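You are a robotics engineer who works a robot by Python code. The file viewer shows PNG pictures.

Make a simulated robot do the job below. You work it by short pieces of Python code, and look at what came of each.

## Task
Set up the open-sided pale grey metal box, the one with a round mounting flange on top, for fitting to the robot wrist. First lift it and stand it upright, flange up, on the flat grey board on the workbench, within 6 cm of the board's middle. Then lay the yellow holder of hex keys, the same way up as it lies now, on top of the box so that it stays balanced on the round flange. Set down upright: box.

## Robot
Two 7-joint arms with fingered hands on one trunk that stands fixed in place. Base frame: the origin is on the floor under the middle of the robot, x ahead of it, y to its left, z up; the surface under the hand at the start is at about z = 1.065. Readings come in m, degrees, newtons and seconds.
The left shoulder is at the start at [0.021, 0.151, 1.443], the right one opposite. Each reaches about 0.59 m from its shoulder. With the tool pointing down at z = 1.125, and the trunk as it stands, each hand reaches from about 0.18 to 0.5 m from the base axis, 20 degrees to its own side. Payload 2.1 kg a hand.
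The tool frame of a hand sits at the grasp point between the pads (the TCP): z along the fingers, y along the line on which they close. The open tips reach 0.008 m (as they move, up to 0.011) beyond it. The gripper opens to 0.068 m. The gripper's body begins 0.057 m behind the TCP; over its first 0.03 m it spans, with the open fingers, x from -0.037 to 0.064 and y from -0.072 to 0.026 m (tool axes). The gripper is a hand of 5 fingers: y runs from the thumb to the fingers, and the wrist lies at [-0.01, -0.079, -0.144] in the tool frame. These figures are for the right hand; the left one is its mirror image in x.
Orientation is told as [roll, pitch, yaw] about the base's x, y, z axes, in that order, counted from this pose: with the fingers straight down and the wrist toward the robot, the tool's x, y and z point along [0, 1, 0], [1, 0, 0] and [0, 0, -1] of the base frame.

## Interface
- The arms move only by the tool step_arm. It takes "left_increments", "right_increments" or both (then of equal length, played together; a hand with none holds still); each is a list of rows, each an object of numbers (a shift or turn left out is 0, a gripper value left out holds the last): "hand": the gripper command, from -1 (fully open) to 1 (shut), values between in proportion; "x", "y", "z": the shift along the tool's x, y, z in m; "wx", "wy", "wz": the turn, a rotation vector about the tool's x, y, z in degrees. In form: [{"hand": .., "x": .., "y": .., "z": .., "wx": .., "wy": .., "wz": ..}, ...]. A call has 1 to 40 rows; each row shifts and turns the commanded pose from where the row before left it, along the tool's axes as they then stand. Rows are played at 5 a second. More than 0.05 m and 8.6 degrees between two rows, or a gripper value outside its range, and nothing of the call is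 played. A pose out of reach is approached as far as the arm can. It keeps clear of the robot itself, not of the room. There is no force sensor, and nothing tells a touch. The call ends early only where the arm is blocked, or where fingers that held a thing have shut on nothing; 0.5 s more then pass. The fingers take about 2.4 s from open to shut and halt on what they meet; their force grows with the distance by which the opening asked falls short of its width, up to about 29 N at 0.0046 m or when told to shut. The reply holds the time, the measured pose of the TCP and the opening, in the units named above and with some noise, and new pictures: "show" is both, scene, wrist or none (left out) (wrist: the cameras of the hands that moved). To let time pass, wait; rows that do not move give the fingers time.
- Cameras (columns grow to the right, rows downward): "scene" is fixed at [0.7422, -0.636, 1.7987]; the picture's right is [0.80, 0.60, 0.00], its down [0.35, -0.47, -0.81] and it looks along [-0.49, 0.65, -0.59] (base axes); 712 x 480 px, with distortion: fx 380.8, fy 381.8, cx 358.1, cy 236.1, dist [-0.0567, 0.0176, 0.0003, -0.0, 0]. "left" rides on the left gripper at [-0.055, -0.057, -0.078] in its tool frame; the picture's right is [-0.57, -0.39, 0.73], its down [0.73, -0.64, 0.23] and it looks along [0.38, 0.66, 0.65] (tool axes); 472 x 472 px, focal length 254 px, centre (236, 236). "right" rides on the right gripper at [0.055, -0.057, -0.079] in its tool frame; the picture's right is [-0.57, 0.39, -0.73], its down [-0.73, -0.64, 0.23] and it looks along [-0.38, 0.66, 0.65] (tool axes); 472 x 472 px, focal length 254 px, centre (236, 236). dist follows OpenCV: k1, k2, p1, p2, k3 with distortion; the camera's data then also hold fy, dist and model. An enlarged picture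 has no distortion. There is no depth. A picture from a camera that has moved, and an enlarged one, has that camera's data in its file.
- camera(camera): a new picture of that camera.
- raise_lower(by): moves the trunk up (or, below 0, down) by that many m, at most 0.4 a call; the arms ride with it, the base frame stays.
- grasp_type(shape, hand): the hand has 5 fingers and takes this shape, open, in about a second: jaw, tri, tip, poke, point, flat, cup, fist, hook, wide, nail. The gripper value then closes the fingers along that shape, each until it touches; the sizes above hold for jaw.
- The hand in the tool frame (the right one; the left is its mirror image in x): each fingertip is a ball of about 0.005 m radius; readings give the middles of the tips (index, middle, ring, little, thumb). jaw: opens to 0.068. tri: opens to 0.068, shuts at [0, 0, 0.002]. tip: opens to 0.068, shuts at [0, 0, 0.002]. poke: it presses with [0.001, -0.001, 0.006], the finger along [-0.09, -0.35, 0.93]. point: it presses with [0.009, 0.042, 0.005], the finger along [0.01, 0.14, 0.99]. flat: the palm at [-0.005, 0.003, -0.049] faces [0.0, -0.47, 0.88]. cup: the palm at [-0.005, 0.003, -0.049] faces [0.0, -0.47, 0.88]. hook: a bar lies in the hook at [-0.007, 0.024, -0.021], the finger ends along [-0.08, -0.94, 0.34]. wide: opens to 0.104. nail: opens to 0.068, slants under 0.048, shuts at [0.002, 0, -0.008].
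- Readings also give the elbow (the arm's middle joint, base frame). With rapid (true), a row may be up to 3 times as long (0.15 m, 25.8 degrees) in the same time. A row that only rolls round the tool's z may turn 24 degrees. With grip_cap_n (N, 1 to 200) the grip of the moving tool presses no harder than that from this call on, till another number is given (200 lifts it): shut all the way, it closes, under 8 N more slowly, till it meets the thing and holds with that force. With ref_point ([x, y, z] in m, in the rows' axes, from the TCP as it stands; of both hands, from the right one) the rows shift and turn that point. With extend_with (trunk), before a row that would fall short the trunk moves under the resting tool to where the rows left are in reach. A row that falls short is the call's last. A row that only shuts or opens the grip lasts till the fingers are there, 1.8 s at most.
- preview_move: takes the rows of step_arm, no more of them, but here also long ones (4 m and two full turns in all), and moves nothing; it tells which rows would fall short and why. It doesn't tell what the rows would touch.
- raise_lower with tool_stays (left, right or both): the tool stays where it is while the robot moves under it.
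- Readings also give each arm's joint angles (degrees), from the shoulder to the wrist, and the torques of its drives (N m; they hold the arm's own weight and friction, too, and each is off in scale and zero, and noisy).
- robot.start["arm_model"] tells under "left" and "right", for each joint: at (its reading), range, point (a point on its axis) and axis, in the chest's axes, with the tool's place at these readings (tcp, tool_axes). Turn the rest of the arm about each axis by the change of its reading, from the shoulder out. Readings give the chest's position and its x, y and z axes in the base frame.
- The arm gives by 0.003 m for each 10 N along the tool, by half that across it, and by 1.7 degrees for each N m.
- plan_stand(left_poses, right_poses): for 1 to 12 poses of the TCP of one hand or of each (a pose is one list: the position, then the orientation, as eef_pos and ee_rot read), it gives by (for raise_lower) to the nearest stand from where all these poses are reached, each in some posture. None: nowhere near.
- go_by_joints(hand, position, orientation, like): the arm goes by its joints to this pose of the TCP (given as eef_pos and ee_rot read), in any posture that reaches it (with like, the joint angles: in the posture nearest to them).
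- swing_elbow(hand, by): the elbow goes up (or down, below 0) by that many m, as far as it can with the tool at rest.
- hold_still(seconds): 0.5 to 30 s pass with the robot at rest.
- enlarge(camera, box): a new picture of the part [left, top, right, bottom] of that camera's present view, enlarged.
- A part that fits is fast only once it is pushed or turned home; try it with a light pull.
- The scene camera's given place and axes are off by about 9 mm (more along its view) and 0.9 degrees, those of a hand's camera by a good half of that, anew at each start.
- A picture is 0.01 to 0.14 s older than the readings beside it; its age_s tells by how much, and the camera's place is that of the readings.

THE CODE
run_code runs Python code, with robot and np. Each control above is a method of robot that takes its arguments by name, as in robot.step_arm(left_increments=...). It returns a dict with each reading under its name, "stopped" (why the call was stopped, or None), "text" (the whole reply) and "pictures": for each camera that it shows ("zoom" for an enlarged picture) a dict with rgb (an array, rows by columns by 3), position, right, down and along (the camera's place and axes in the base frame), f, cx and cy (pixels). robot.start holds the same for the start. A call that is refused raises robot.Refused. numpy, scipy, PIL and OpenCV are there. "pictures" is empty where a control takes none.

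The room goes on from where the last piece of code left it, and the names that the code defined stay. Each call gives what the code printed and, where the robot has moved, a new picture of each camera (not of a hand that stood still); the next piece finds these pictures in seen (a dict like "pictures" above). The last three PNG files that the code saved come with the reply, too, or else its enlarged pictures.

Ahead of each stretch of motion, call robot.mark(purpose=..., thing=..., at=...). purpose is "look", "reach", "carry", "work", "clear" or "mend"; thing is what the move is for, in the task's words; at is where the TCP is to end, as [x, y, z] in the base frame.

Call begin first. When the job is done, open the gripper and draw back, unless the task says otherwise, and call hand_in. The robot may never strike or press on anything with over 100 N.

Request:
begin()

```text
The code runs in /workdir/runs/start0.
time: 0.0
left_eef_pos: [0.2285, 0.3474, 1.4646]
left_ee_rot: [0.0, 0.1, 0.0]
left_finger_gap: 0.0675
left_shape: jaw
left_fingertips: [[-0.004, 0.0377, 0.0019], [0.0076, 0.0393, 0.003], [0.0177, 0.0395, 0.0], [0.0287, 0.0367, -0.0122], [0.0006, -0.0396, 0.0012]]
left_joint angles: [-15.2, 84.4, 70.7, 107.1, 92.0, -108.2, 12.3]
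left_joint torques: [1.32, 5.09, 1.44, -0.1, -0.06, 0.22, 0.03]
left_elbow: [0.0282, 0.3723, 1.4445]
right_eef_pos: [0.3423, 0.0577, 1.4961]
right_ee_rot: [0.0, 0.1, -0.2]
right_finger_gap: 0.0676
right_shape: jaw
right_fingertips: [[0.0042, 0.0375, 0.0019], [-0.0063, 0.0387, 0.0037], [-0.0179, 0.0384, -0.0001], [-0.0274, 0.0372, -0.0117], [-0.0004, -0.0398, 0.0012]]
right_joint angles: [124.0, 2.8, -80.9, 74.5, -95.8, 97.7, -108.8]
right_joint torques: [4.96, 0.73, 1.1, -0.47, -0.24, -0.1, 0.01]
right_elbow: [0.2004, -0.1379, 1.5681]
trunk travel left (down, up): [-0.682, 0.222]
chest position: [0.005, 0.0042, 1.4433]
chest axes: [[1.0, -0.0002, -0.0085], [0.0002, 1.0, -0.0024], [0.0085, 0.0024, 1.0]]
at 0 s; pictures: scene, right, left
```

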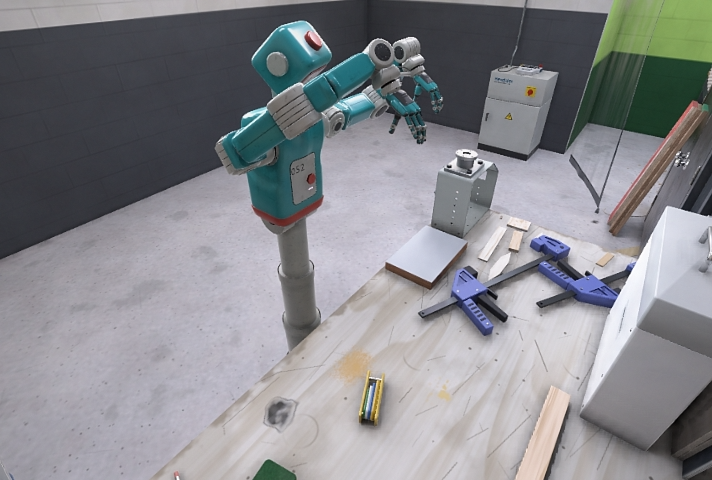

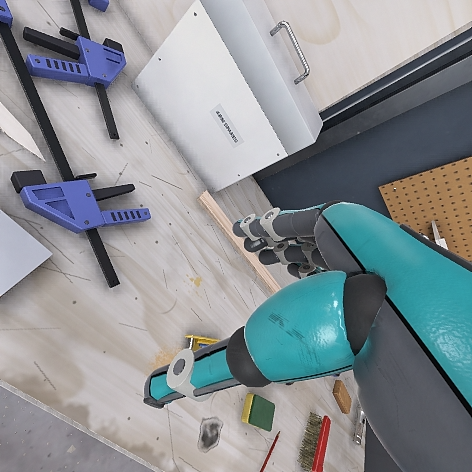

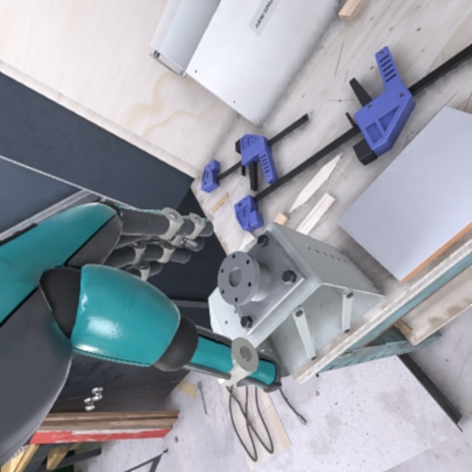

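```python
from PIL import Image
import json
S=robot.start
print(S.keys())
print(S['arm_model'])
for k,p in S['pictures'].items():
    print(k,{a:b for a,b in p.items() if a!='rgb'})
def save(p,name): Image.fromarray(np.asarray(p['rgb']).astype(np.uint8)).save(name)
z1=robot.enlarge(camera='scene',box=[410,135,520,245])['pictures']['zoom']
z2=robot.enlarge(camera='scene',box=[332,360,412,440])['pictures']['zoom']
z3=robot.enlarge(camera='left',box=[195,200,395,400])['pictures']['zoom']
for z in (z1,z2,z3): print({a:b for a,b in z.items() if a!='rgb'}, z['rgb'].shape)
```

```text
dict_keys(['stopped', 'text', 'time', 'left_eef_pos', 'left_ee_rot', 'left_finger_gap', 'left_shape', 'left_fingertips', 'left_joint angles', 'left_joint torques', 'left_elbow', 'right_eef_pos', 'right_ee_rot', 'right_finger_gap', 'right_shape', 'right_fingertips', 'right_joint angles', 'right_joint torques', 'right_elbow', 'trunk travel left (down, up)', 'chest position', 'chest axes', 'pictures', 'arm_model'])
{'left': {'at': [-15.19, 84.39, 70.74, 107.07, 91.98, -108.21, 12.29], 'range': [[-66.0, 170.0], [-23.0, 147.0], [-147.0, 147.0], [2.0, 144.0], [-164.0, 164.0], [-115.0, 115.0], [-172.0, 172.0]], 'point': [[0.0158, 0.0883, 0.0004], [0.0158, 0.1474, 0.0006], [0.0141, 0.2127, -0.0054], [0.0245, 0.3671, 0.0013], [0.0632, 0.3787, 0.0577], [0.1379, 0.3505, 0.1691], [0.1714, 0.3506, 0.1255]], 'axis': [[0.0, -1.0, -0.0024], [0.9658, 0.0006, -0.2593], [0.0254, -0.9954, 0.092], [0.8267, -0.0309, -0.5618], [-0.5448, 0.2058, -0.8129], [-0.1692, -0.9765, -0.1338], [-0.61, -0.0029, 0.7924]], 'slides': [False, False, False, False, False, False, False], 'tcp': [0.2186, 0.3411, 0.026], 'tool_axes': [[0.0005, 1.0, 0.0041], [0.9999, -0.0005, 0.0102], [0.0102, 0.004, -0.9999]]}, 'right': {'at': [123.97, 2.84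, -80.85, 74.47, -95.78, 97.67, -108.84], 'range': [[-66.0, 170.0], [-23.0, 147.0], [-147.0, 147.0], [2.0, 144.0], [-164.0, 164.0], [-115.0, 115.0], [-172.0, 172.0]], 'point': [[0.0158, -0.0951, 0.0], [0.0158, -0.1543, -0.0001], [0.0699, -0.1576, 0.0366], [0.1951, -0.1404, 0.1264], [0.2269, -0.0879, 0.1587], [0.2508, 0.0404, 0.2006], [0.2843, 0.0405, 0.157]], 'axis': [[0.0, -1.0, -0.0024], [0.5612, 0.002, -0.8277], [0.8267, -0.0509, 0.5604], [-0.5606, -0.1607, 0.8124], [0.1744, 0.9361, 0.3055], [-0.749, 0.3276, -0.5759], [0.6102, 0.0024, -0.7922]], 'slides': [False, False, False, False, False, False, False], 'tcp': [0.3316, 0.0508, 0.0576], 'tool_axes': [[0.0024, 1.0, 0.0048], [0.9999, -0.0025, 0.0106], [0.0106, 0.0048, -0.9999]]}}
scene {'position': array([ 0.7422, -0.636 ,  1.7987]), 'right': array([0.8006, 0.5991, 0.    ]), 'down': array([ 0.3511, -0.4692, -0.8103]), 'along': array([-0.4855,  0.6488, -0.586 ]), 'f': 380.8, 'cx': 358.1, 'cy': 236.1, 'fy': 381.8, 'dist': array([-0.0567,  0.0176,  0.0003, -0.    ,  0.    ]), 'model': 'radial', 'age_s': 0.056}
right {'position': array([0.2856, 0.1141, 1.5749]), 'right': array([ 0.3874, -0.5672,  0.7268]), 'down': array([-0.6421, -0.7316, -0.2287]), 'along': array([ 0.6615, -0.3782, -0.6477]), 'f': 254.2, 'cx': 236.0, 'cy': 236.0, 'age_s': 0.031}
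left {'position': array([0.1717, 0.2916, 1.5434]), 'right': array([-0.3886, -0.5653, -0.7275]), 'down': array([-0.639 ,  0.7343, -0.2291]), 'along': array([ 0.6637,  0.3759, -0.6467]), 'f': 254.2, 'cx': 236.0, 'cy': 236.0, 'age_s': 0.046}
{'position': array([ 0.7422, -0.636 ,  1.7987]), 'right': array([0.8006, 0.5991, 0.    ]), 'down': array([ 0.3511, -0.4692, -0.8103]), 'along': array([-0.4855,  0.6488, -0.586 ]), 'f': 1646.7, 'cx': -111.1, 'cy': 442.3, 'age_s': 0.056} (481, 712, 3)
{'position': array([ 0.7422, -0.636 ,  1.7987]), 'right': array([0.8006, 0.5991, 0.    ]), 'down': array([ 0.3511, -0.4692, -0.8103]), 'along': array([-0.4855,  0.6488, -0.586 ]), 'f': 2226.9, 'cx': 273.4, 'cy': -726.9, 'age_s': 0.056} (481, 712, 3)
{'position': array([0.1717, 0.2916, 1.5434]), 'right': array([-0.3886, -0.5653, -0.7275]), 'down': array([-0.639 ,  0.7343, -0.2291]), 'along': array([ 0.6637,  0.3759, -0.6467]), 'f': 599.8, 'cx': 96.8, 'cy': 85.0, 'age_s': 0.046} (472, 472, 3)
at 0 s; pictures: 002_zoom.png, 003_zoom.png, 004_zoom.png
```

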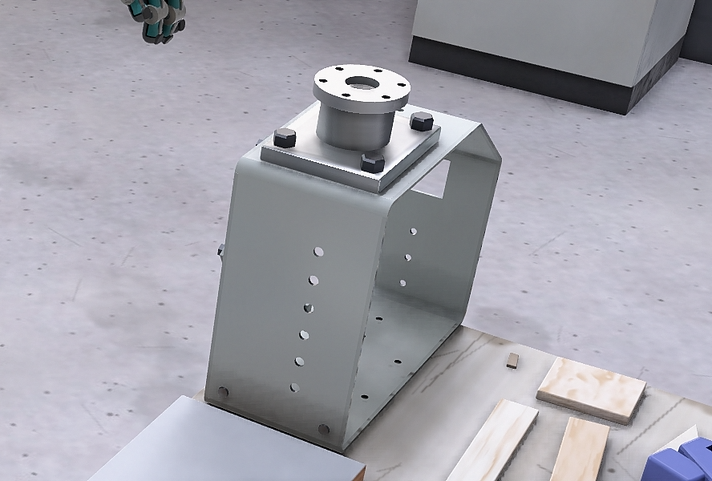

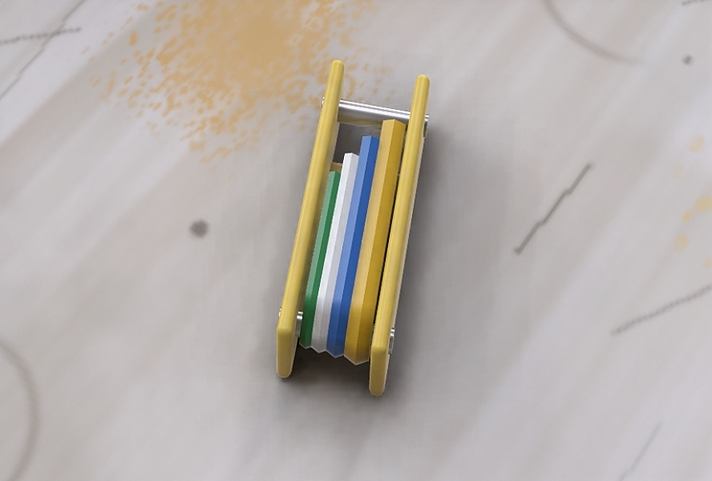

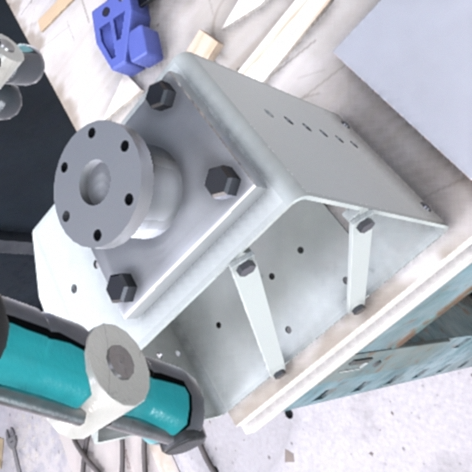

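```python
import cv2
from scipy.spatial.transform import Rotation as Rot
np.set_printoptions(precision=4,suppress=True)
def ray(p,u,v):
    if 'dist' in p:
        K=np.array([[p['f'],0,p['cx']],[0,p.get('fy',p['f']),p['cy']],[0,0,1]])
        x,y=cv2.undistortPoints(np.array([[[u,v]]],float),K,np.array(p['dist'],float))[0,0]
    else:
        x=(u-p['cx'])/p['f']; y=(v-p['cy'])/p['f']
    d=np.array(p['along'])+x*np.array(p['right'])+y*np.array(p['down'])
    return np.array(p['position']),d/np.linalg.norm(d)
def onz(p,u,v,z):
    o,d=ray(p,u,v); return o+d*(z-o[2])/d[2]
def tri(*obs):
    A=np.zeros((3,3));b=np.zeros(3);rs=[ray(*o) for o in obs]
    for o,d in rs:
        M=np.eye(3)-np.outer(d,d);A+=M;b+=M@o
    x=np.linalg.solve(A,b)
    return x,[round(float(np.linalg.norm(np.cross(x-o,d))),4) for o,d in rs]
def proj(p,X):
    X=np.asarray(X,float)-np.array(p['position'])
    z=X@np.array(p['along']);x=X@np.array(p['right'])/z;y=X@np.array(p['down'])/z
    if 'dist' in p:
        k=p['dist'];r=x*x+y*y;s=1+k[0]*r+k[1]*r*r;x=x*s;y=y*s
    return np.stack([p['cx']+p['f']*x,p['cy']+p.get('fy',p['f'])*y],-1)
P0=S['pictures']
print('flange',tri((z1,362,82),(z3,95,183)))
print('bolt near left',tri((z1,285,132),(z3,221,181)))
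print('bolt near right',tri((z1,372,157),(z3,158,96)))
print('box base corner',tri((z1,205,402),(z3,447,227)))
z4=robot.enlarge(camera='scene',box=[375,205,485,300])['pictures']['zoom']
z5=robot.enlarge(camera='left',box=[290,90,472,300])['pictures']['zoom']
z6=robot.enlarge(camera='right',box=[140,290,260,410])['pictures']['zoom']
```

```text
flange (array([0.3525, 0.4519, 1.3199]), [0.0027, 0.0027])
bolt near left (array([0.3184, 0.4063, 1.2872]), [0.0011, 0.0011])
bolt near right (array([0.3852, 0.4067, 1.2878]), [0.0022, 0.0022])
box base corner (array([0.2948, 0.3864, 1.0532]), [0.0015, 0.0015])
at 0 s; pictures: 005_zoom.png, 006_zoom.png, 007_zoom.png
```

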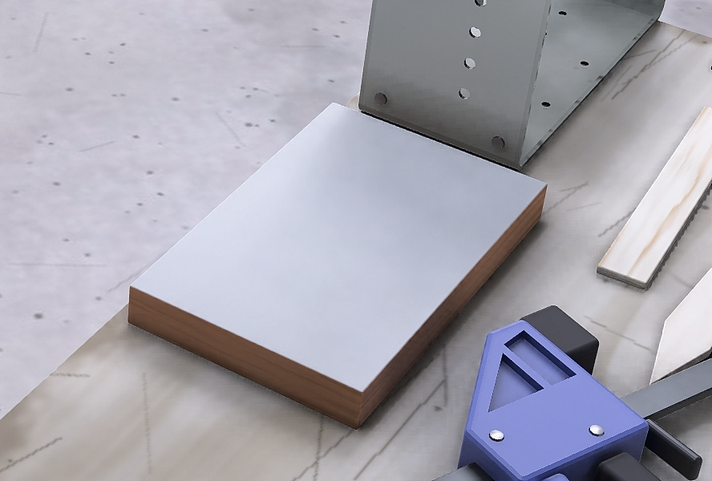

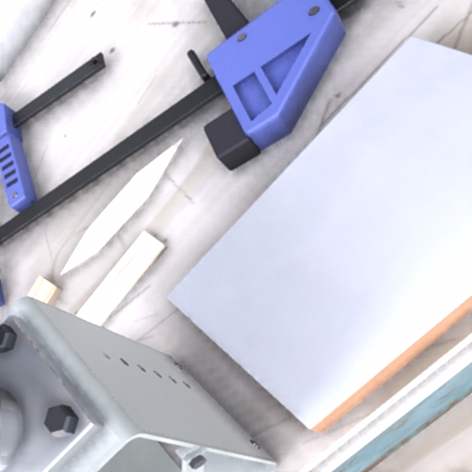

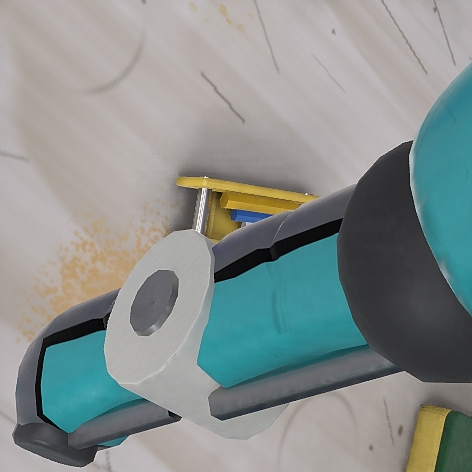

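```python
print('board far-left',tri((z4,333,102),(z5,311,431)))
print('board far-right',tri((z4,547,185),(z5,168,297)))
print('board near-right',tri((z4,362,393),(z5,411,37)), tri((z4,362,393),(P0['right'],52,253)),tri((z5,411,37),(P0['right'],52,253)))
print('clamp rivet',tri((z4,597,430),(z5,242,37)),tri((z4,497,435),(z5,314,11)))
print('holder tip',tri((z2,424,76),(z6,178,181)))
for u,v in [(333,102),(547,185),(362,393),(130,287)]: print(onz(z4,u,v,1.085))
z7=robot.enlarge(camera='scene',box=[375,70,455,150])['pictures']['zoom']
z8=robot.enlarge(camera='right',box=[0,130,170,300])['pictures']['zoom']
z9=robot.enlarge(camera='scene',box=[410,220,640,350])['pictures']['zoom']
```

```text
board far-left (array([0.2907, 0.3485, 1.0785]), [0.0004, 0.0004])
board far-right (array([0.4439, 0.3468, 1.0797]), [0.0016, 0.0016])
board near-right (array([0.4433, 0.1023, 1.084 ]), [0.0015, 0.0015]) (array([0.4333, 0.1099, 1.0715]), [0.0052, 0.0052]) (array([0.4223, 0.1114, 1.1122]), [0.0062, 0.0062])
clamp rivet (array([0.5587, 0.1442, 1.0912]), [0.0019, 0.0019]) (array([0.5182, 0.1087, 1.0913]), [0.0016, 0.0016])
holder tip (array([ 0.4823, -0.2034,  1.0635]), [0.0055, 0.0055])
[0.2945 0.3393 1.085 ]
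[0.4454 0.3377 1.085 ]
[0.4427 0.1001 1.085 ]
[0.2925 0.0997 1.085 ]
at 0 s; pictures: 008_zoom.png, 009_zoom.png, 010_zoom.png
```

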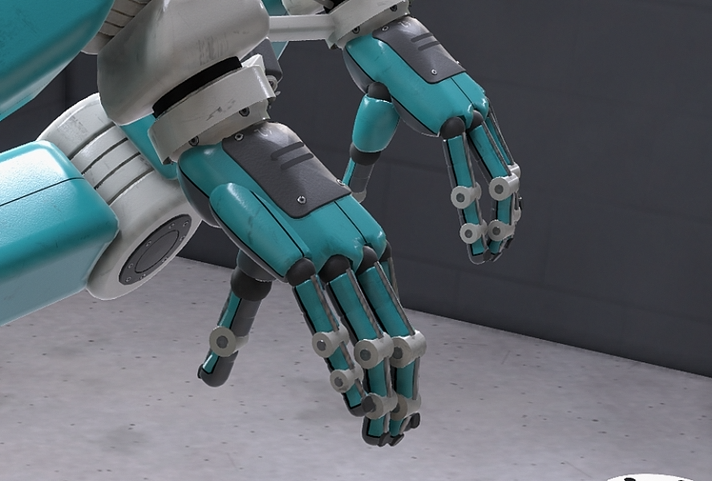

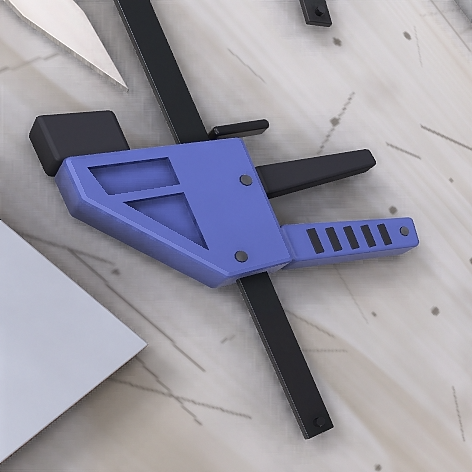

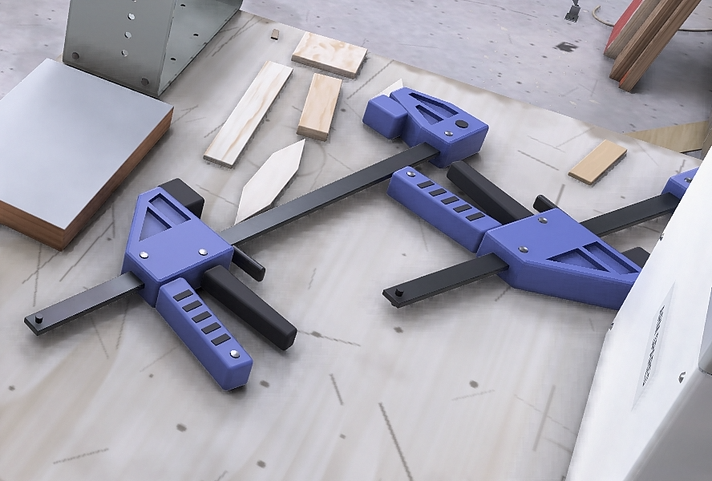

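```python
R0=np.array([[0,1,0],[1,0,0],[0,0,-1]],float).T
def rotm(rpy): return Rot.from_euler('xyz',rpy,degrees=True).as_matrix()@R0
def rpy(R): return Rot.from_matrix(R@R0.T).as_euler('xyz',degrees=True)
def pose(r,h): return np.array(r[h+'_eef_pos']),rotm(r[h+'_ee_rot'])
for h in ('left','right'):
    p,R=pose(S,h); T=p+np.array(S[h+'_fingertips'])@R.T
    print(h,proj(z7,T),proj(P0[h],T))
za=robot.enlarge(camera='right',box=[0,0,170,170])['pictures']['zoom']
zb=robot.enlarge(camera='left',box=[180,90,340,250])['pictures']['zoom']
zc=robot.enlarge(camera='left',box=[312,0,472,160])['pictures']['zoom']
```

```text
left [[450.0355 241.7041]
 [464.2475 238.5192]
 [475.2314 227.0172]
 [483.7387 194.6442]
 [314.3799 207.9502]] [[222.2957 228.7323]
 [211.3621 243.0646]
 [197.4912 254.7319]
 [169.8963 268.597 ]
 [295.0486 382.9521]]
right [[371.8491 411.1515]
 [359.6547 425.5986]
 [343.3899 425.1396]
 [329.43   400.7664]
 [185.8212 365.9903]] [[250.1433 228.934 ]
 [258.7819 242.5491]
 [274.9948 256.4855]
 [301.0488 266.5813]
 [177.5258 383.2702]]
at 0 s; pictures: 011_zoom.png, 012_zoom.png, 013_zoom.png
```

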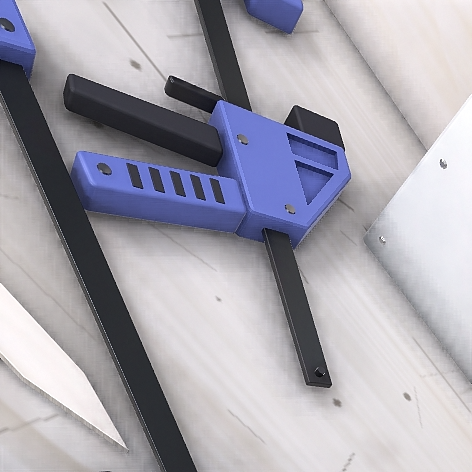

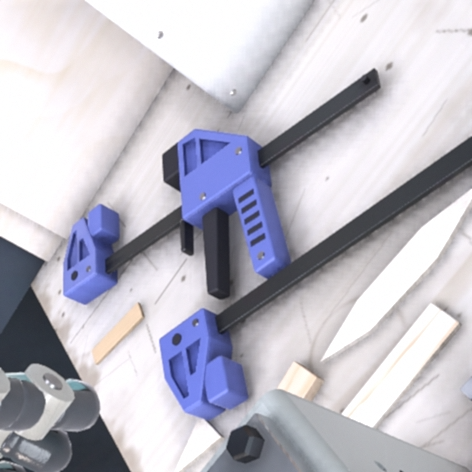

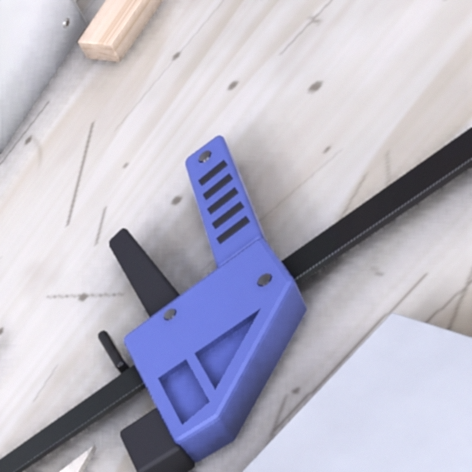

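```python
zd=robot.enlarge(camera='right',box=[170,352,290,472])['pictures']['zoom']
ze=robot.enlarge(camera='right',box=[90,170,270,350])['pictures']['zoom']
zf=robot.enlarge(camera='scene',box=[240,270,590,480])['pictures']['zoom']
```

```text
at 0 s; pictures: 014_zoom.png, 015_zoom.png, 016_zoom.png
```

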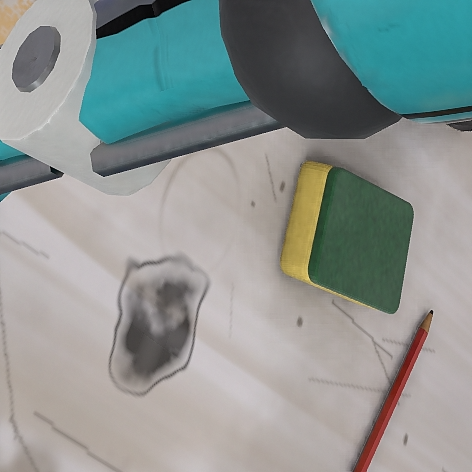

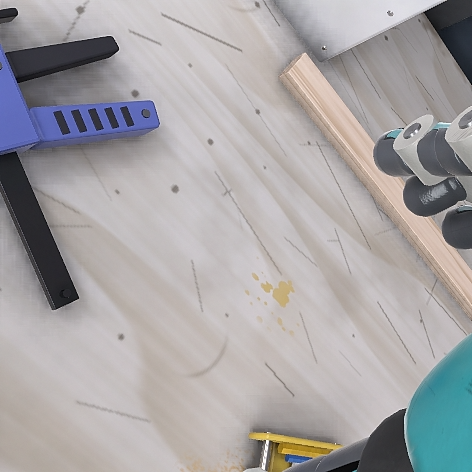

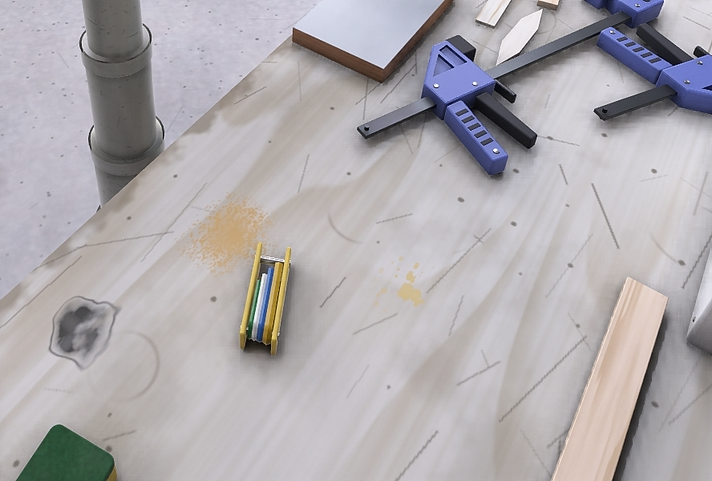

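```python
from scipy.optimize import least_squares
for z in (z1,z2,z4,z7,z9,zf,P0['scene']): z['cam']='scene'
for z in (z3,z5,zb,zc,P0['left']): z['cam']='left'
for z in (z6,z8,za,zd,ze,P0['right']): z['cam']='right'
OBS={
'rivA':[(z4,597,430),(z5,242,37),(z8,246,180),(zc,169,314),(z9,203,252)],
'rivB':[(z4,497,435),(z5,314,11),(z8,241,256),(zc,264,280),(z9,144,255)],
'rivH':[(z9,234,353),(z8,404,230),(zc,204,157)],
'b_nr':[(z4,362,393),(z5,411,37),(z8,147,344),(zc,391,313)],
'b_fl':[(z4,333,102),(z5,311,431)],
'b_fr':[(z4,547,185),(z5,168,297)],
'c2a':[(z9,543,219),(za,243,139),(zb,203,196)],
'c2b':[(z9,523,249),(za,290,209),(zb,239,152)],
'c2h':[(z9,410,174),(za,104,168),(zb,261,256)],
'c2p':[(z9,399,292),(za,320,371),(zb,367,79)],
't1':[(ze,175,188),(zf,460,199),(zc,315,86),(z9,181,427),(z8,435,311)],
't2':[(ze,210,142),(zf,513,223),(zc,233,85)],
't3':[(z6,201,72),(z2,590,165)],
't4':[(z6,245,122),(z2,518,252)],
't5':[(zd,299,321),(zf,16,463)],
't6':[(zd,282,186),(zf,109,414)],
't7':[(za,337,403),(zb,389,66),(z9,398,330)],
'flange':[(z1,362,82),(z3,95,183)],
'boltNL':[(z1,285,132),(z3,221,181)],
'boltNR':[(z1,372,157),(z3,158,96)],
'base':[(z1,205,402),(z3,447,227)],
}
pr,Rr=pose(S,'right');pl,Rl=pose(S,'left')
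KNOWN=[(z7,213,373,pr+Rr@np.array(S['right_fingertips'][4]),6),(z7,478,252,pl+Rl@np.array(S['left_fingertips'][0]),6)]
CAMS=['scene','left','right']
CORR={c:np.zeros(6) for c in CAMS}
def corr(p,c=None):
    c=CORR[p['cam']] if c is None else c
    B=np.array([p['right'],p['down'],p['along']]).T
    B2=B@Rot.from_rotvec(c[3:]).as_matrix()
    q=dict(p);q['position']=np.array(p['position'])+B@c[:3];q['right'],q['down'],q['along']=B2.T
    return q
def BA(tabsig=0.004,verbose=True):
    names=list(OBS)
    X0=np.array([tri(*OBS[n])[0] for n in names])
    def res(v,detail=False):
        C={c:v[6*i:6*i+6] for i,c in enumerate(CAMS)};zt=v[18];zb_=v[19];X=v[20:].reshape(-1,3);r=[];det={}
        for n,x in zip(names,X):
            det[n]=[]
            for p,u,w in OBS[n]:
                e=proj(corr(p,C[p['cam']]),x)-[u,w];s=max(1.0,p['f']/1000)
                r+=list(e/s);det[n].append(np.round(e,1).tolist())
            if n[0]=='t': r.append((x[2]-zt)/0.0005)
            if n[:2]=='b_': r.append((x[2]-zb_)/0.0005)
        for p,u,w,x,s in KNOWN: r+=list((proj(corr(p,C[p['cam']]),x)-[u,w])/s)
        r.append((zt-1.065)/tabsig)
        for c in CAMS:
            k=1 if c=='scene' else 0.55
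            r+=list(C[c][:3]/(k*np.array([.005,.005,.008])))+list(C[c][3:]/(k*np.radians(.55)))
        return det if detail else np.array(r)
    s=least_squares(res,np.r_[np.zeros(18),1.065,1.09,X0.ravel()],loss='soft_l1',f_scale=2,x_scale=0.01)
    v=s.x
    for i,c in enumerate(CAMS): CORR[c]=v[6*i:6*i+6];print(c,v[6*i:6*i+3],np.degrees(v[6*i+3:6*i+6]))
    print('table',v[18],'board',v[19],'cost',s.cost)
    d=res(v,True);X=dict(zip(names,v[20:].reshape(-1,3)))
    if verbose:
        for n in names: print(n,X[n],d[n])
    return X
X=BA()
```

```text
scene [-0.0027  0.0042  0.0128] [ 0.6608 -0.238  -0.4518]
left [ 0.0065  0.0023 -0.0044] [-0.0203  0.0725  0.2309]
right [ 0.0034 -0.0018  0.001 ] [0.1551 0.3039 0.0671]
table 1.064091260995098 board 1.0905893453181401 cost 71.39168200856014
rivA [0.5438 0.1448 1.0977] [[-0.4, 0.1], [-0.4, 0.1], [0.2, -0.4], [0.6, 0.0], [0.0, -0.1]]
rivB [0.504  0.1099 1.0974] [[-0.6, 0.3], [-0.4, 0.1], [0.0, -0.0], [0.1, -0.1], [-0.2, -0.0]]
rivH [0.6096 0.0524 1.0948] [[0.4, -0.1], [-0.2, 0.3], [-0.1, -0.1]]
b_nr [0.4303 0.1036 1.0906] [[0.4, -0.3], [-0.2, -0.2], [0.4, -0.3], [0.7, 0.7]]
b_fl [0.2793 0.3439 1.0906] [[-0.1, -0.1], [-0.0, -0.0]]
b_fr [0.4295 0.3427 1.0905] [[-0.5, -0.2], [-0.2, -0.1]]
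c2a [0.7724 0.372  1.099 ] [[-0.5, 0.6], [0.0, -0.3], [-0.2, -0.2]]
c2b [0.7668 0.32   1.0976] [[-0.2, 0.6], [-0.4, -0.3], [-0.1, -0.6]]
c2h [0.6583 0.3731 1.0951] [[0.8, -0.4], [-0.4, 0.2], [0.3, -0.3]]
c2p [0.6941 0.2136 1.086 ] [[0.0, -0.2], [0.0, 1.1], [-1.0, 0.2]]
t1 [ 0.5995 -0.0156  1.0641] [[0.0, 0.7], [0.4, 0.2], [-0.1, 0.2], [-0.2, -0.2], [0.2, -0.2]]
t2 [ 0.6609 -0.0106  1.0641] [[0.1, -0.2], [-0.3, 0.1], [-0.1, 0.0]]
t3 [ 0.5435 -0.186   1.0638] [[0.7, 0.0], [0.0, -1.9]]
t4 [ 0.5404 -0.2314  1.064 ] [[0.2, -0.8], [-2.6, -0.4]]
t5 [ 0.4068 -0.5155  1.0637] [[1.1, -0.1], [-0.1, -1.0]]
t6 [ 0.4593 -0.4521  1.0652] [[-4.8, 1.0], [1.5, 24.2]]
t7 [0.7052 0.1927 1.0641] [[0.2, -0.3], [0.4, 0.1], [0.1, -0.1]]
flange [0.3396 0.4432 1.3278] [[0.6, -0.6], [0.3, 0.0]]
boltNL [0.306  0.3989 1.2955] [[-0.7, 0.5], [-0.2, -0.0]]
boltNR [0.3717 0.4002 1.2952] [[0.1, -0.1], [0.0, 0.0]]
base [0.2838 0.3809 1.0666] [[1.9, -0.4], [0.5, 0.1]]
at 0 s; pictures: none, as the robot has not moved
```

```python
del OBS['t6']
X=BA(verbose=False)
def Z(cam,box):
    z=robot.enlarge(camera=cam,box=box)['pictures']['zoom'];z['cam']=cam;return z
def ctri(*obs): return tri(*[(corr(p),u,v) for p,u,v in obs])
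def conz(p,u,v,z): return onz(corr(p),u,v,z)
for n in ('flange','boltNL','boltNR','base','b_nr','b_fl','b_fr'): print(n,X[n])
print('board nl',conz(z4,130,287,X['b_nr'][2]))
for n,(u,v) in dict(nl=(205,404),nr=(343,451),fr=(463,325)).items(): print(n,conz(z1,u,v,1.065))
zg=Z('scene',[440,143,496,185])
zh=Z('left',[210,235,300,325])
zi=Z('left',[260,270,390,400])
```

```text
scene [-0.0031  0.003   0.0118] [ 0.5818 -0.2439 -0.3637]
left [ 0.0065  0.0022 -0.0044] [-0.0252  0.1539  0.1977]
right [ 0.0034 -0.0018  0.001 ] [ 0.1297  0.3592 -0.0334]
table 1.0636772861014652 board 1.0900167021647513 cost 14.164096531270886
flange [0.3398 0.4432 1.3271]
boltNL [0.3061 0.3987 1.2949]
boltNR [0.3719 0.4    1.2946]
base [0.2837 0.3804 1.0656]
b_nr [0.4303 0.1028 1.0901]
b_fl [0.2792 0.3433 1.09  ]
b_fr [0.4295 0.3421 1.0899]
board nl [0.2807 0.102  1.0901]
nl [0.2837 0.3776 1.065 ]
nr [0.3973 0.3844 1.065 ]
fr [0.4    0.6177 1.065 ]
at 0 s; pictures: 017_zoom.png, 018_zoom.png, 019_zoom.png
```

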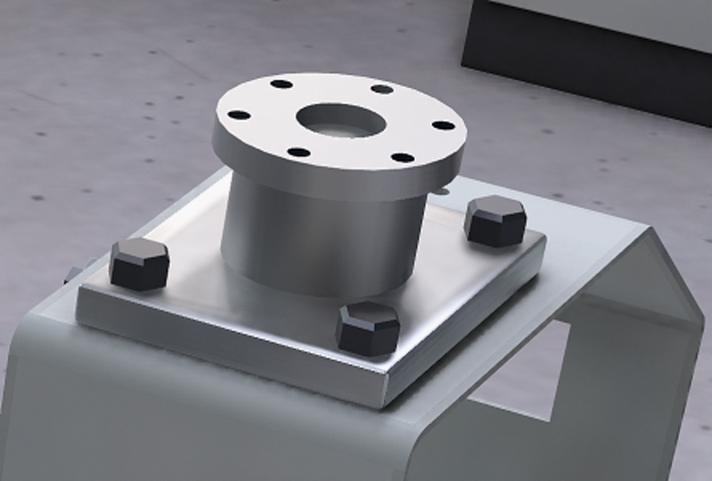

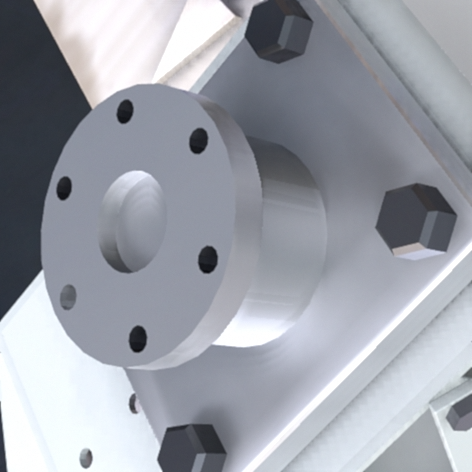

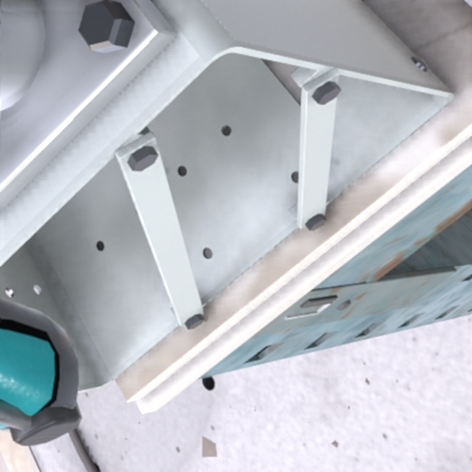

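```python
zt=1.327
print('centre',ctri((zg,341,120),(zh,132,221)))
for u,v in [(281,84),(381,89),(443,125),(402,157),(298,152),(239,115)]: print('s',conz(zg,u,v,zt))
for u,v in [(125,111),(198,140),(208,259),(138,339),(68,296),(64,188)]: print('l',conz(zh,u,v,zt))
c=ctri((zg,341,120),(zh,132,221))[0]
for u,v in [(216,112),(467,133),(341,170),(341,73)]: print('rim',np.linalg.norm(conz(zg,u,v,zt)-c))
for u,v in [(41,240),(236,200),(150,84),(120,366)]: print('rim',np.linalg.norm(conz(zh,u,v,zt)-c))
print('hole r',np.linalg.norm(conz(zg,296,117,zt)-c))
# verticals
def onvert(p,u,v,xy):
    o,d=ray(corr(p),u,v);t=((np.array(xy)-o[:2])@d[:2])/(d[:2]@d[:2]);q=o+t*d;return q,np.linalg.norm(q[:2]-xy)
q=conz(zg,341,170,zt);print('flange bottom',onvert(zg,338,198,q[:2]))
print('neck r',onvert(zg,225,220,c[:2]),onvert(zg,421,230,c[:2]))
print('plate NL top',ctri((zg,80,284),(zi,155,32)))
print('plate NL bot',ctri((zg,76,324),(zi,175,37)))
for u,v in [(80,284),(387,376),(547,235)]: print('plate',conz(zg,u,v,1.287))
for u,v in [(650,225),(420,425),(20,320)]: print('top',conz(zg,u,v,1.276))
print('neck base',conz(zg,315,297,1.287))
print('far knee',onvert(z1,502,160,[0.40,0.618]))
print('boltFL',conz(zh,185,455,1.295),'FR',conz(zg,496,208,1.295))
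print('base far-left',conz(zi,117,380,1.066), conz(zi,452,95,1.066))
print('table edge',conz(zi,140,400,1.064),conz(zi,470,125,1.064))
# holder
for u,v in [(338,61),(424,76),(286,327),(380,345)]: print('h top',conz(z2,u,v,1.095))
for u,v in [(284,378),(377,395)]: print('h bot',conz(z2,u,v,1.066))
print(ctri((z2,424,76),(z6,178,181)))
zj=Z('right',[175,325,225,360])
zk=Z('scene',[345,368,400,430])
```

```text
centre (array([0.3401, 0.4428, 1.3268]), [0.0005, 0.0005])
s [0.3168 0.4546 1.327 ]
s [0.3401 0.4681 1.327 ]
s [0.3636 0.455  1.327 ]
s [0.3635 0.4281 1.327 ]
s [0.3401 0.4143 1.327 ]
s [0.3169 0.4277 1.327 ]
l [0.3642 0.4298 1.327 ]
l [0.3408 0.4163 1.327 ]
l [0.3171 0.4298 1.327 ]
l [0.3171 0.4571 1.327 ]
l [0.3409 0.4706 1.327 ]
l [0.3642 0.4571 1.327 ]
rim 0.03366563505756969
rim 0.03267187034324689
rim 0.0354559348674966
rim 0.03204577307723304
rim 0.034099808690585744
rim 0.03254613310507304
rim 0.03274057699117856
rim 0.03298839885091013
hole r 0.012474103263585754
flange bottom (array([0.3546, 0.4105, 1.3191]), np.float64(0.0005192369126600827))
neck r (array([0.3157, 0.4332, 1.294 ]), np.float64(0.02624618747631026)) (array([0.3644, 0.4512, 1.2981]), np.float64(0.02572137628871067))
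plate NL top (array([0.2956, 0.3893, 1.2858]), [0.0008, 0.0008])
plate NL bot (array([0.2958, 0.3898, 1.2737]), [0.0006, 0.0006])
plate [0.2965 0.3856 1.287 ]
plate [0.3859 0.3838 1.287 ]
plate [0.3853 0.4939 1.287 ]
top [0.3984 0.543  1.276 ]
top [0.397  0.3843 1.276 ]
top [0.2843 0.3771 1.276 ]
neck base [0.3508 0.4171 1.287 ]
far knee (array([0.3997, 0.6179, 1.2177]), np.float64(0.0002673266573818921))
boltFL [0.3066 0.4851 1.295 ] FR [0.3727 0.4844 1.295 ]
base far-left [0.2807 0.6197 1.066 ] [0.2838 0.3805 1.066 ]
table edge [0.2667 0.614  1.064 ] [0.2703 0.3845 1.064 ]
h top [ 0.4585 -0.2259  1.095 ]
h top [ 0.4865 -0.2123  1.095 ]
h top [ 0.5033 -0.3166  1.095 ]
h top [ 0.5309 -0.3031  1.095 ]
h bot [ 0.5036 -0.3178  1.066 ]
h bot [ 0.5313 -0.3039  1.066 ]
(array([ 0.4802, -0.2023,  1.0781]), [0.0003, 0.0003])
at 0 s; pictures: 020_zoom.png, 021_zoom.png
```

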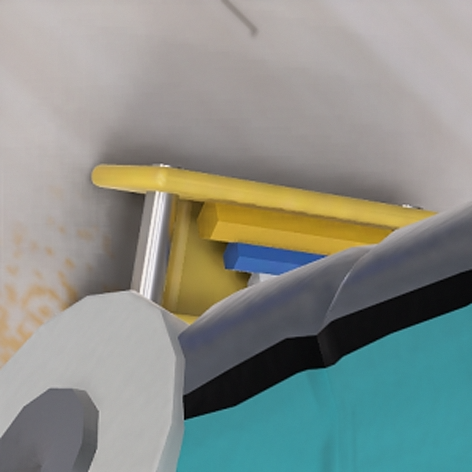

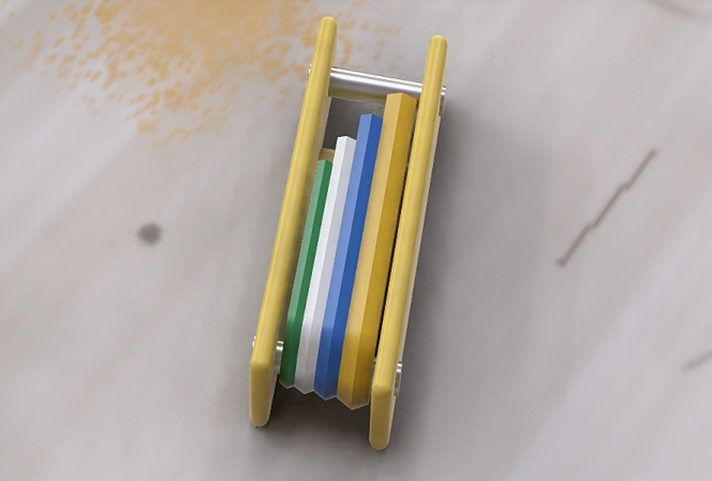

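```python
from scipy.spatial.transform import Slerp
def rows_from(p,R,poses,hands=None):
    rows=[]
    for i,(q,Q) in enumerate(poses):
        d=R.T@(np.array(q)-p);w=np.degrees(Rot.from_matrix(R.T@Q).as_rotvec())
        r=dict(x=float(d[0]),y=float(d[1]),z=float(d[2]),wx=float(w[0]),wy=float(w[1]),wz=float(w[2]))
        if hands is not None and hands[i] is not None: r['hand']=float(hands[i])
        rows.append(r);p=np.array(q,float);R=Q
    return rows
G=np.array([0.340,0.443,1.320]);Pp=np.array([0.355,0.1655,1.347])
for yaw in (90,75):
    Q=rotm([0,0,yaw])
    way=[(G+[0,0,.06],Q),(G,Q),(G+[0,0,.06],Q),((G+Pp)/2+[0,0,.05],Q),(Pp+[0,0,.035],Q),(Pp,Q),(Pp+[0,0,.06],Q)]
    print(robot.preview_move(left_increments=rows_from(pl,Rl,way))['text'])
    print(robot.plan_stand(left_poses=[list(map(float,q))+[0,0,yaw] for q,_ in way])['text'])
print(robot.plan_stand(right_poses=[[0.494,-0.262,1.08,0,0,26]])['text'])
print(robot.plan_stand(right_poses=[[0.355,0.1655,1.345,0,0,26]])['text'])
print(robot.plan_stand(right_poses=[[0.494,-0.262,1.08,0,0,26],[0.355,0.1655,1.37,0,0,26]])['text'])
# finger geometry in the tool frame
def intool(p,u,v,x,pp,RR):
    o,d=ray(corr(p),u,v);o=RR.T@(o-pp);d=RR.T@d;return o+d*(x-o[0])/d[0]
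for n,u,v,x in [('th tip',213,373,0),('th ip',223,341,-0.007),('th mp',250,283,0),('ring pip',369,353,-0.025),('ring dip',371,405,-0.025),('ring tip',374,434,-0.018),('ring mcp',337,268,-0.018)]: print(n,intool(z7,u,v,x,pr,Rr))
```

```text
left hand would fall short: row 5, 6, 7 (row 5: joint 2, 6 at its end (1 is at the shoulder); short by 0.021 m and 0.0 degrees; the last pose is in reach with the trunk moved by -0.1 m; with extend_with the robot looks for a place from which the rows are in reach)
left fingertips at the last pose, as now bent (base frame): [[0.357, 0.202, 1.406], [0.346, 0.203, 1.405], [0.335, 0.203, 1.408], [0.325, 0.201, 1.42], [0.353, 0.125, 1.407]]
by: 0.1
left hand would fall short: row 5, 6, 7 (row 5: the arm would meet the other arm; short by 0.013 m and 0.0 degrees; the last pose is in reach with the trunk moved by -0.1 m; with extend_with the robot looks for a place from which the rows are in reach)
left fingertips at the last pose, as now bent (base frame): [[0.367, 0.2, 1.406], [0.357, 0.204, 1.405], [0.346, 0.207, 1.408], [0.336, 0.207, 1.42], [0.343, 0.127, 1.407]]
by: 0.1
by: None
by: 0.0
by: None
th tip [ 0.     -0.0386  0.0004]
th ip [-0.007  -0.0307 -0.0153]
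th mp [ 0.     -0.0251 -0.0358]
ring pip [-0.025   0.0388 -0.0311]
ring dip [-0.025   0.0415 -0.0135]
ring tip [-0.018   0.0401 -0.0006]
ring mcp [-0.018   0.0198 -0.0544]
at 0 s; pictures: scene
```

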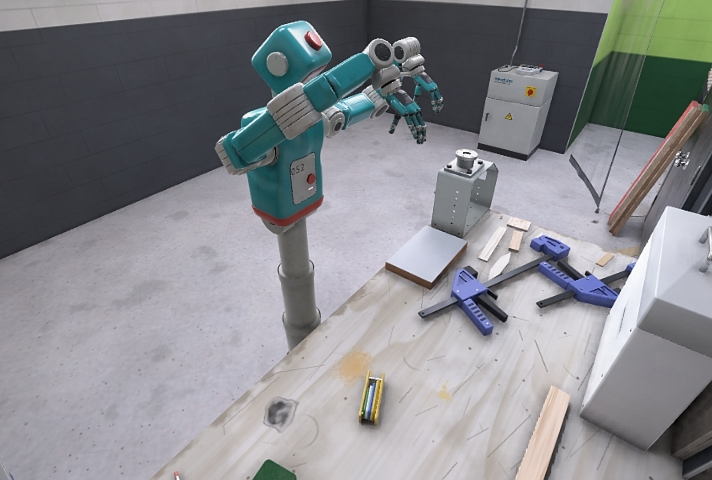

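```python
AM=S['arm_model'];CH0=np.array(S['chest position']);CA0=np.array(S['chest axes']).T
def _rot(a,t):
    K=np.array([[0,-a[2],a[1]],[a[2],0,-a[0]],[-a[1],a[0],0]]);return np.eye(3)+np.sin(t)*K+(1-np.cos(t))*K@K
for h in AM:
    AM[h]['ax']=[np.array(a)/np.linalg.norm(a) for a in AM[h]['axis']]
def fk(h,q,dz=0,full=False):
    m=AM[h];R=np.eye(3);t=np.zeros(3);pts=[]
    for i in range(7):
        p=np.array(m['point'][i]);pts.append(R@p+t)
        Ri=_rot(m['ax'][i],np.radians(q[i]-m['at'][i]))
        t=t+R@(p-Ri@p);R=R@Ri
    c=CH0+[0,0,dz]
    P=c+CA0@(R@np.array(m['tcp'])+t);Q=CA0@R@np.array(m['tool_axes']).T
    if full: return P,Q,np.array([c+CA0@x for x in pts])
    return P,Q
for h in AM: print(fk(h,AM[h]['at'])[0],S[h+'_eef_pos'])
def ik(h,P,Q,dz,q0,w=0.0):
    lo,hi=np.array(AM[h]['range']).T
    def f(q):
        p,R=fk(h,q,dz);return np.r_[(p-P)*100,Rot.from_matrix(Q.T@R).as_rotvec()*20,w*((q-(lo+hi)/2)/((hi-lo)/2))**7]
    s=least_squares(f,np.clip(q0,lo+.1,hi-.1),bounds=(lo,hi),max_nfev=60)
    return s.x,np.linalg.norm(s.fun[:6])/100,min((s.x-lo).min(),(hi-s.x).min())
import time;t0=time.time()
for dz in (-0.1,0,0.1,0.18):
    q=np.array(AM['left']['at'])
    for P,y in [(G+[-.05,-.05,.1],45),(G,90),(G+[0,0,.045],90),((G+Pp)/2+[0,0,.03],90),(Pp+[0,0,.02],90),(Pp,90),(Pp+[0,0,.05],90)]:
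        q,e,m=ik('left',P,rotm([0,0,y]),dz,q,0.05);print(dz,P,np.round(q),round(e,4),round(m),fk('left',q,dz,True)[2][3])
print(time.time()-t0)
```

```text
[0.2239 0.3453 1.4666] [0.2285, 0.3474, 1.4646]
[0.3371 0.0551 1.498 ] [0.3423, 0.0577, 1.4961]
-0.1 [0.29  0.393 1.42 ] [-10. 116.  42.  78.  84. -96.  42.] 0.0 19 [0.0599 0.3409 1.4482]
-0.1 [0.34  0.443 1.32 ] [-41. 130.  30.  57.  87. -87.  82.] 0.0 17 [0.1349 0.3118 1.4418]
-0.1 [0.34  0.443 1.365] [-43. 134.  40.  42.  84. -93.  71.] 0.0 13 [0.1479 0.297  1.4485]
-0.1 [0.3475 0.3043 1.3635] [ -36.  141.   43.   75.   93. -106.  104.] 0.0 6 [0.1434 0.2762 1.4769]
-0.1 [0.355  0.1655 1.367 ] [ -46.  147.   68.   87.   97. -115.  130.] 0.0335 0 [0.1703 0.2509 1.4705]
-0.1 [0.355  0.1655 1.347 ] [ -50.  147.   69.   89.   95. -115.  132.] 0.0275 0 [0.1777 0.2507 1.4614]
-0.1 [0.355  0.1655 1.397 ] [ -42.  147.   66.   85.   98. -115.  126.] 0.0436 0 [0.1592 0.2511 1.4823]
0 [0.29  0.393 1.42 ] [  1.  97.  25. 101.  71. -92.  53.] 0.0 23 [0.0435 0.3673 1.4797]
0 [0.34  0.443 1.32 ] [-47. 128.  17.  69.  89. -69.  97.] 0.0 19 [0.1399 0.3198 1.5202]
0 [0.34  0.443 1.365] [-42. 127.  23.  66.  88. -78.  91.] 0.0 20 [0.133  0.3195 1.5305]
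0 [0.3475 0.3043 1.3635] [-45. 135.  38.  91.  88. -94. 120.] 0.0 12 [0.1512 0.2961 1.5457]
0 [0.355  0.1655 1.367 ] [ -66.  147.   74.   92.   87. -115.  141.] 0.0106 0 [0.2036 0.2501 1.5158]
0 [0.355  0.1655 1.347 ] [ -66.  147.   69.   94.   88. -110.  144.] 0.0115 0 [0.2041 0.2507 1.514 ]
0 [0.355  0.1655 1.397 ] [ -60.  147.   72.   91.   91. -115.  138.] 0.0155 0 [0.1954 0.2503 1.5337]
0.1 [0.29  0.393 1.42 ] [-13.  78.  29. 110.  52. -87.  55.] 0.0 28 [0.0341 0.3676 1.5043]
0.1 [0.34  0.443 1.32 ] [ 49.  58. -42.  64.  30. -88.  87.] 0.0 27 [0.1302 0.3283 1.4716]
0.1 [0.34  0.443 1.365] [ 63.  64. -56.  68.  39. -93.  88.] 0.0 22 [0.1286 0.3389 1.5027]
0.1 [0.3475 0.3043 1.3635] [  97.   56. -108.   93.   63.  -99.  127.] 0.0 16 [0.1629 0.3192 1.5509]
0.1 [0.355  0.1655 1.367 ] [ 107.   26. -123.   90.   87.  -97.  150.] 0.0 18 [0.222  0.228  1.5884]
0.1 [0.355  0.1655 1.347 ] [ 102.   26. -121.   89.   83.  -97.  151.] 0.0 18 [0.2248 0.2282 1.5723]
0.1 [0.355  0.1655 1.397 ] [ 113.   25. -125.   91.   92.  -98.  147.] 0.0 17 [0.2161 0.2266 1.611 ]
0.18 [0.29  0.393 1.42 ] [-11.  63.  18. 108.  37. -80.  53.] 0.0 35 [0.0269 0.3501 1.529 ]
0.18 [0.34  0.443 1.32 ] [ 38.  39. -13.  45.   2. -75.  78.] 0.0 40 [0.147  0.2842 1.5016]
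0.18 [0.34  0.443 1.365] [ 38.  45. -14.  58.   8. -86.  77.] 0.0 29 [0.137  0.3007 1.5111]
0.18 [0.3475 0.3043 1.3635] [  48.   48.  -54.   84.   30. -105.  114.] 0.0 10 [0.1495 0.2998 1.5242]
0.18 [0.355  0.1655 1.367 ] [  87.   26. -115.   82.   71.  -96.  151.] 0.0 19 [0.2267 0.225  1.6002]
0.18 [0.355  0.1655 1.347 ] [  81.   25. -112.   79.   67.  -95.  150.] 0.0 20 [0.2249 0.2222 1.582 ]
0.18 [0.355  0.1655 1.397 ] [  95.   26. -118.   86.   77.  -96.  151.] 0.0 19 [0.2271 0.2275 1.6269]
1.5015268325805664
at 0 s; pictures: none, as the robot has not moved
```

```python
H=np.array([0.494,-0.264,1.080])
for pit in (-5,-10,-15):
    print(pit,robot.plan_stand(right_poses=[[0.494,-0.264,1.08,0,pit,26],[0.494,-0.264,1.13,0,pit,26]])['text'],robot.plan_stand(right_poses=[[0.494,-0.264,1.08,0,pit,26],[0.355,0.1655,1.37,0,pit,45],[0.355,0.1655,1.34,0,pit,45]])['text'])
for dz in (-0.15,-0.2):
    q=np.array(AM['right']['at'])
    for P,y,d in [([0.38,-0.1,1.55],10,0.13),([0.42,-0.26,1.50],26,0.13),(H+[0,0,.06],26,dz),(H,26,dz),(H+[-0.02,0.02,.1],26,dz),([0.42,-0.1,1.36],26,dz),([0.355,0.1655,1.37],45,dz),([0.355,0.1655,1.37],26,0),([0.355,0.1655,1.345],26,0),([0.355,0.1655,1.345],45,0)]:
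        q,e,m=ik('right',np.array(P),rotm([0,-10,y]),d,q,0.05);print(d,P,np.round(q),round(e,4),round(m),fk('right',q,d,True)[2][3])
```

```text
-5 by: None by: None
-10 by: None by: None
-15 by: None by: None
0.13 [0.38, -0.1, 1.55] [ 115.   48.  -93.  111. -108.   71. -122.] 0.0 33 [ 0.1715 -0.2953  1.6409]
0.13 [0.42, -0.26, 1.5] [ 113.   68. -107.   94.  -90.   46. -172.] 0.0325 0 [ 0.1198 -0.3435  1.6072]
-0.15 [ 0.494 -0.264  1.14 ] [ 101.   51. -118.   72.  -90.   24. -172.] 0.0505 0 [ 0.1742 -0.3067  1.3108]
-0.15 [ 0.494 -0.264  1.08 ] [  93.   48. -123.   67.  -90.   13. -172.] 0.0496 0 [ 0.1841 -0.2972  1.2881]
-0.15 [ 0.474 -0.244  1.18 ] [ 105.   55. -111.   79.  -90.   34. -172.] 0.038 0 [ 0.1629 -0.3154  1.3218]
-0.15 [0.42, -0.1, 1.36] [ 116.   35.  -78.   74.  -89.   75. -164.] 0.0 8 [ 0.1927 -0.2561  1.3804]
-0.15 [0.355, 0.1655, 1.37] [ 124.  -16.  -82.   41.  -80.   68. -162.] 0.0 7 [ 0.1874 -0.0669  1.4103]
0 [0.355, 0.1655, 1.37] [ 106.  -10.  -93.   76. -117.   66. -111.] 0.0 13 [ 0.2244 -0.0873  1.4976]
0 [0.355, 0.1655, 1.345] [ 102.  -10.  -95.   77. -122.   66. -108.] 0.0 13 [ 0.2281 -0.0879  1.4823]
0 [0.355, 0.1655, 1.345] [ 103.   -4.  -98.   78. -110.   49. -129.] 0.0 19 [ 0.2322 -0.1089  1.4874]
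0.13 [0.38, -0.1, 1.55] [ 115.   48.  -93.  111. -108.   71. -122.] 0.0 33 [ 0.1715 -0.2953  1.6409]
0.13 [0.42, -0.26, 1.5] [ 113.   68. -107.   94.  -90.   46. -172.] 0.0325 0 [ 0.1198 -0.3435  1.6072]
-0.2 [ 0.494 -0.264  1.14 ] [ 106.   53. -112.   74.  -90.   33. -172.] 0.0535 0 [ 0.1681 -0.3103  1.2748]
-0.2 [ 0.494 -0.264  1.08 ] [ 100.   51. -119.   72.  -90.   22. -172.] 0.0502 0 [ 0.1757 -0.3055  1.2575]
-0.2 [ 0.474 -0.244  1.18 ] [ 108.   55. -103.   79.  -90.   44. -172.] 0.042 0 [ 0.1606 -0.3154  1.2821]
-0.2 [0.42, -0.1, 1.36] [ 121.   26.  -74.   55.  -89.   83. -172.] 0.0 0 [ 0.1943 -0.2248  1.356 ]
-0.2 [0.355, 0.1655, 1.37] [ 131.  -23.  -76.   21.  -78.   74. -172.] 0.0126 0 [ 0.162  -0.0421  1.3728]
0 [0.355, 0.1655, 1.37] [ 106.  -10.  -93.   76. -117.   66. -111.] 0.0 13 [ 0.2244 -0.0873  1.4976]
0 [0.355, 0.1655, 1.345] [ 102.  -10.  -95.   77. -122.   66. -108.] 0.0 13 [ 0.2281 -0.0879  1.4823]
0 [0.355, 0.1655, 1.345] [ 103.   -4.  -98.   78. -110.   49. -129.] 0.0 19 [ 0.2322 -0.1089  1.4874]
at 0 s; pictures: scene
```

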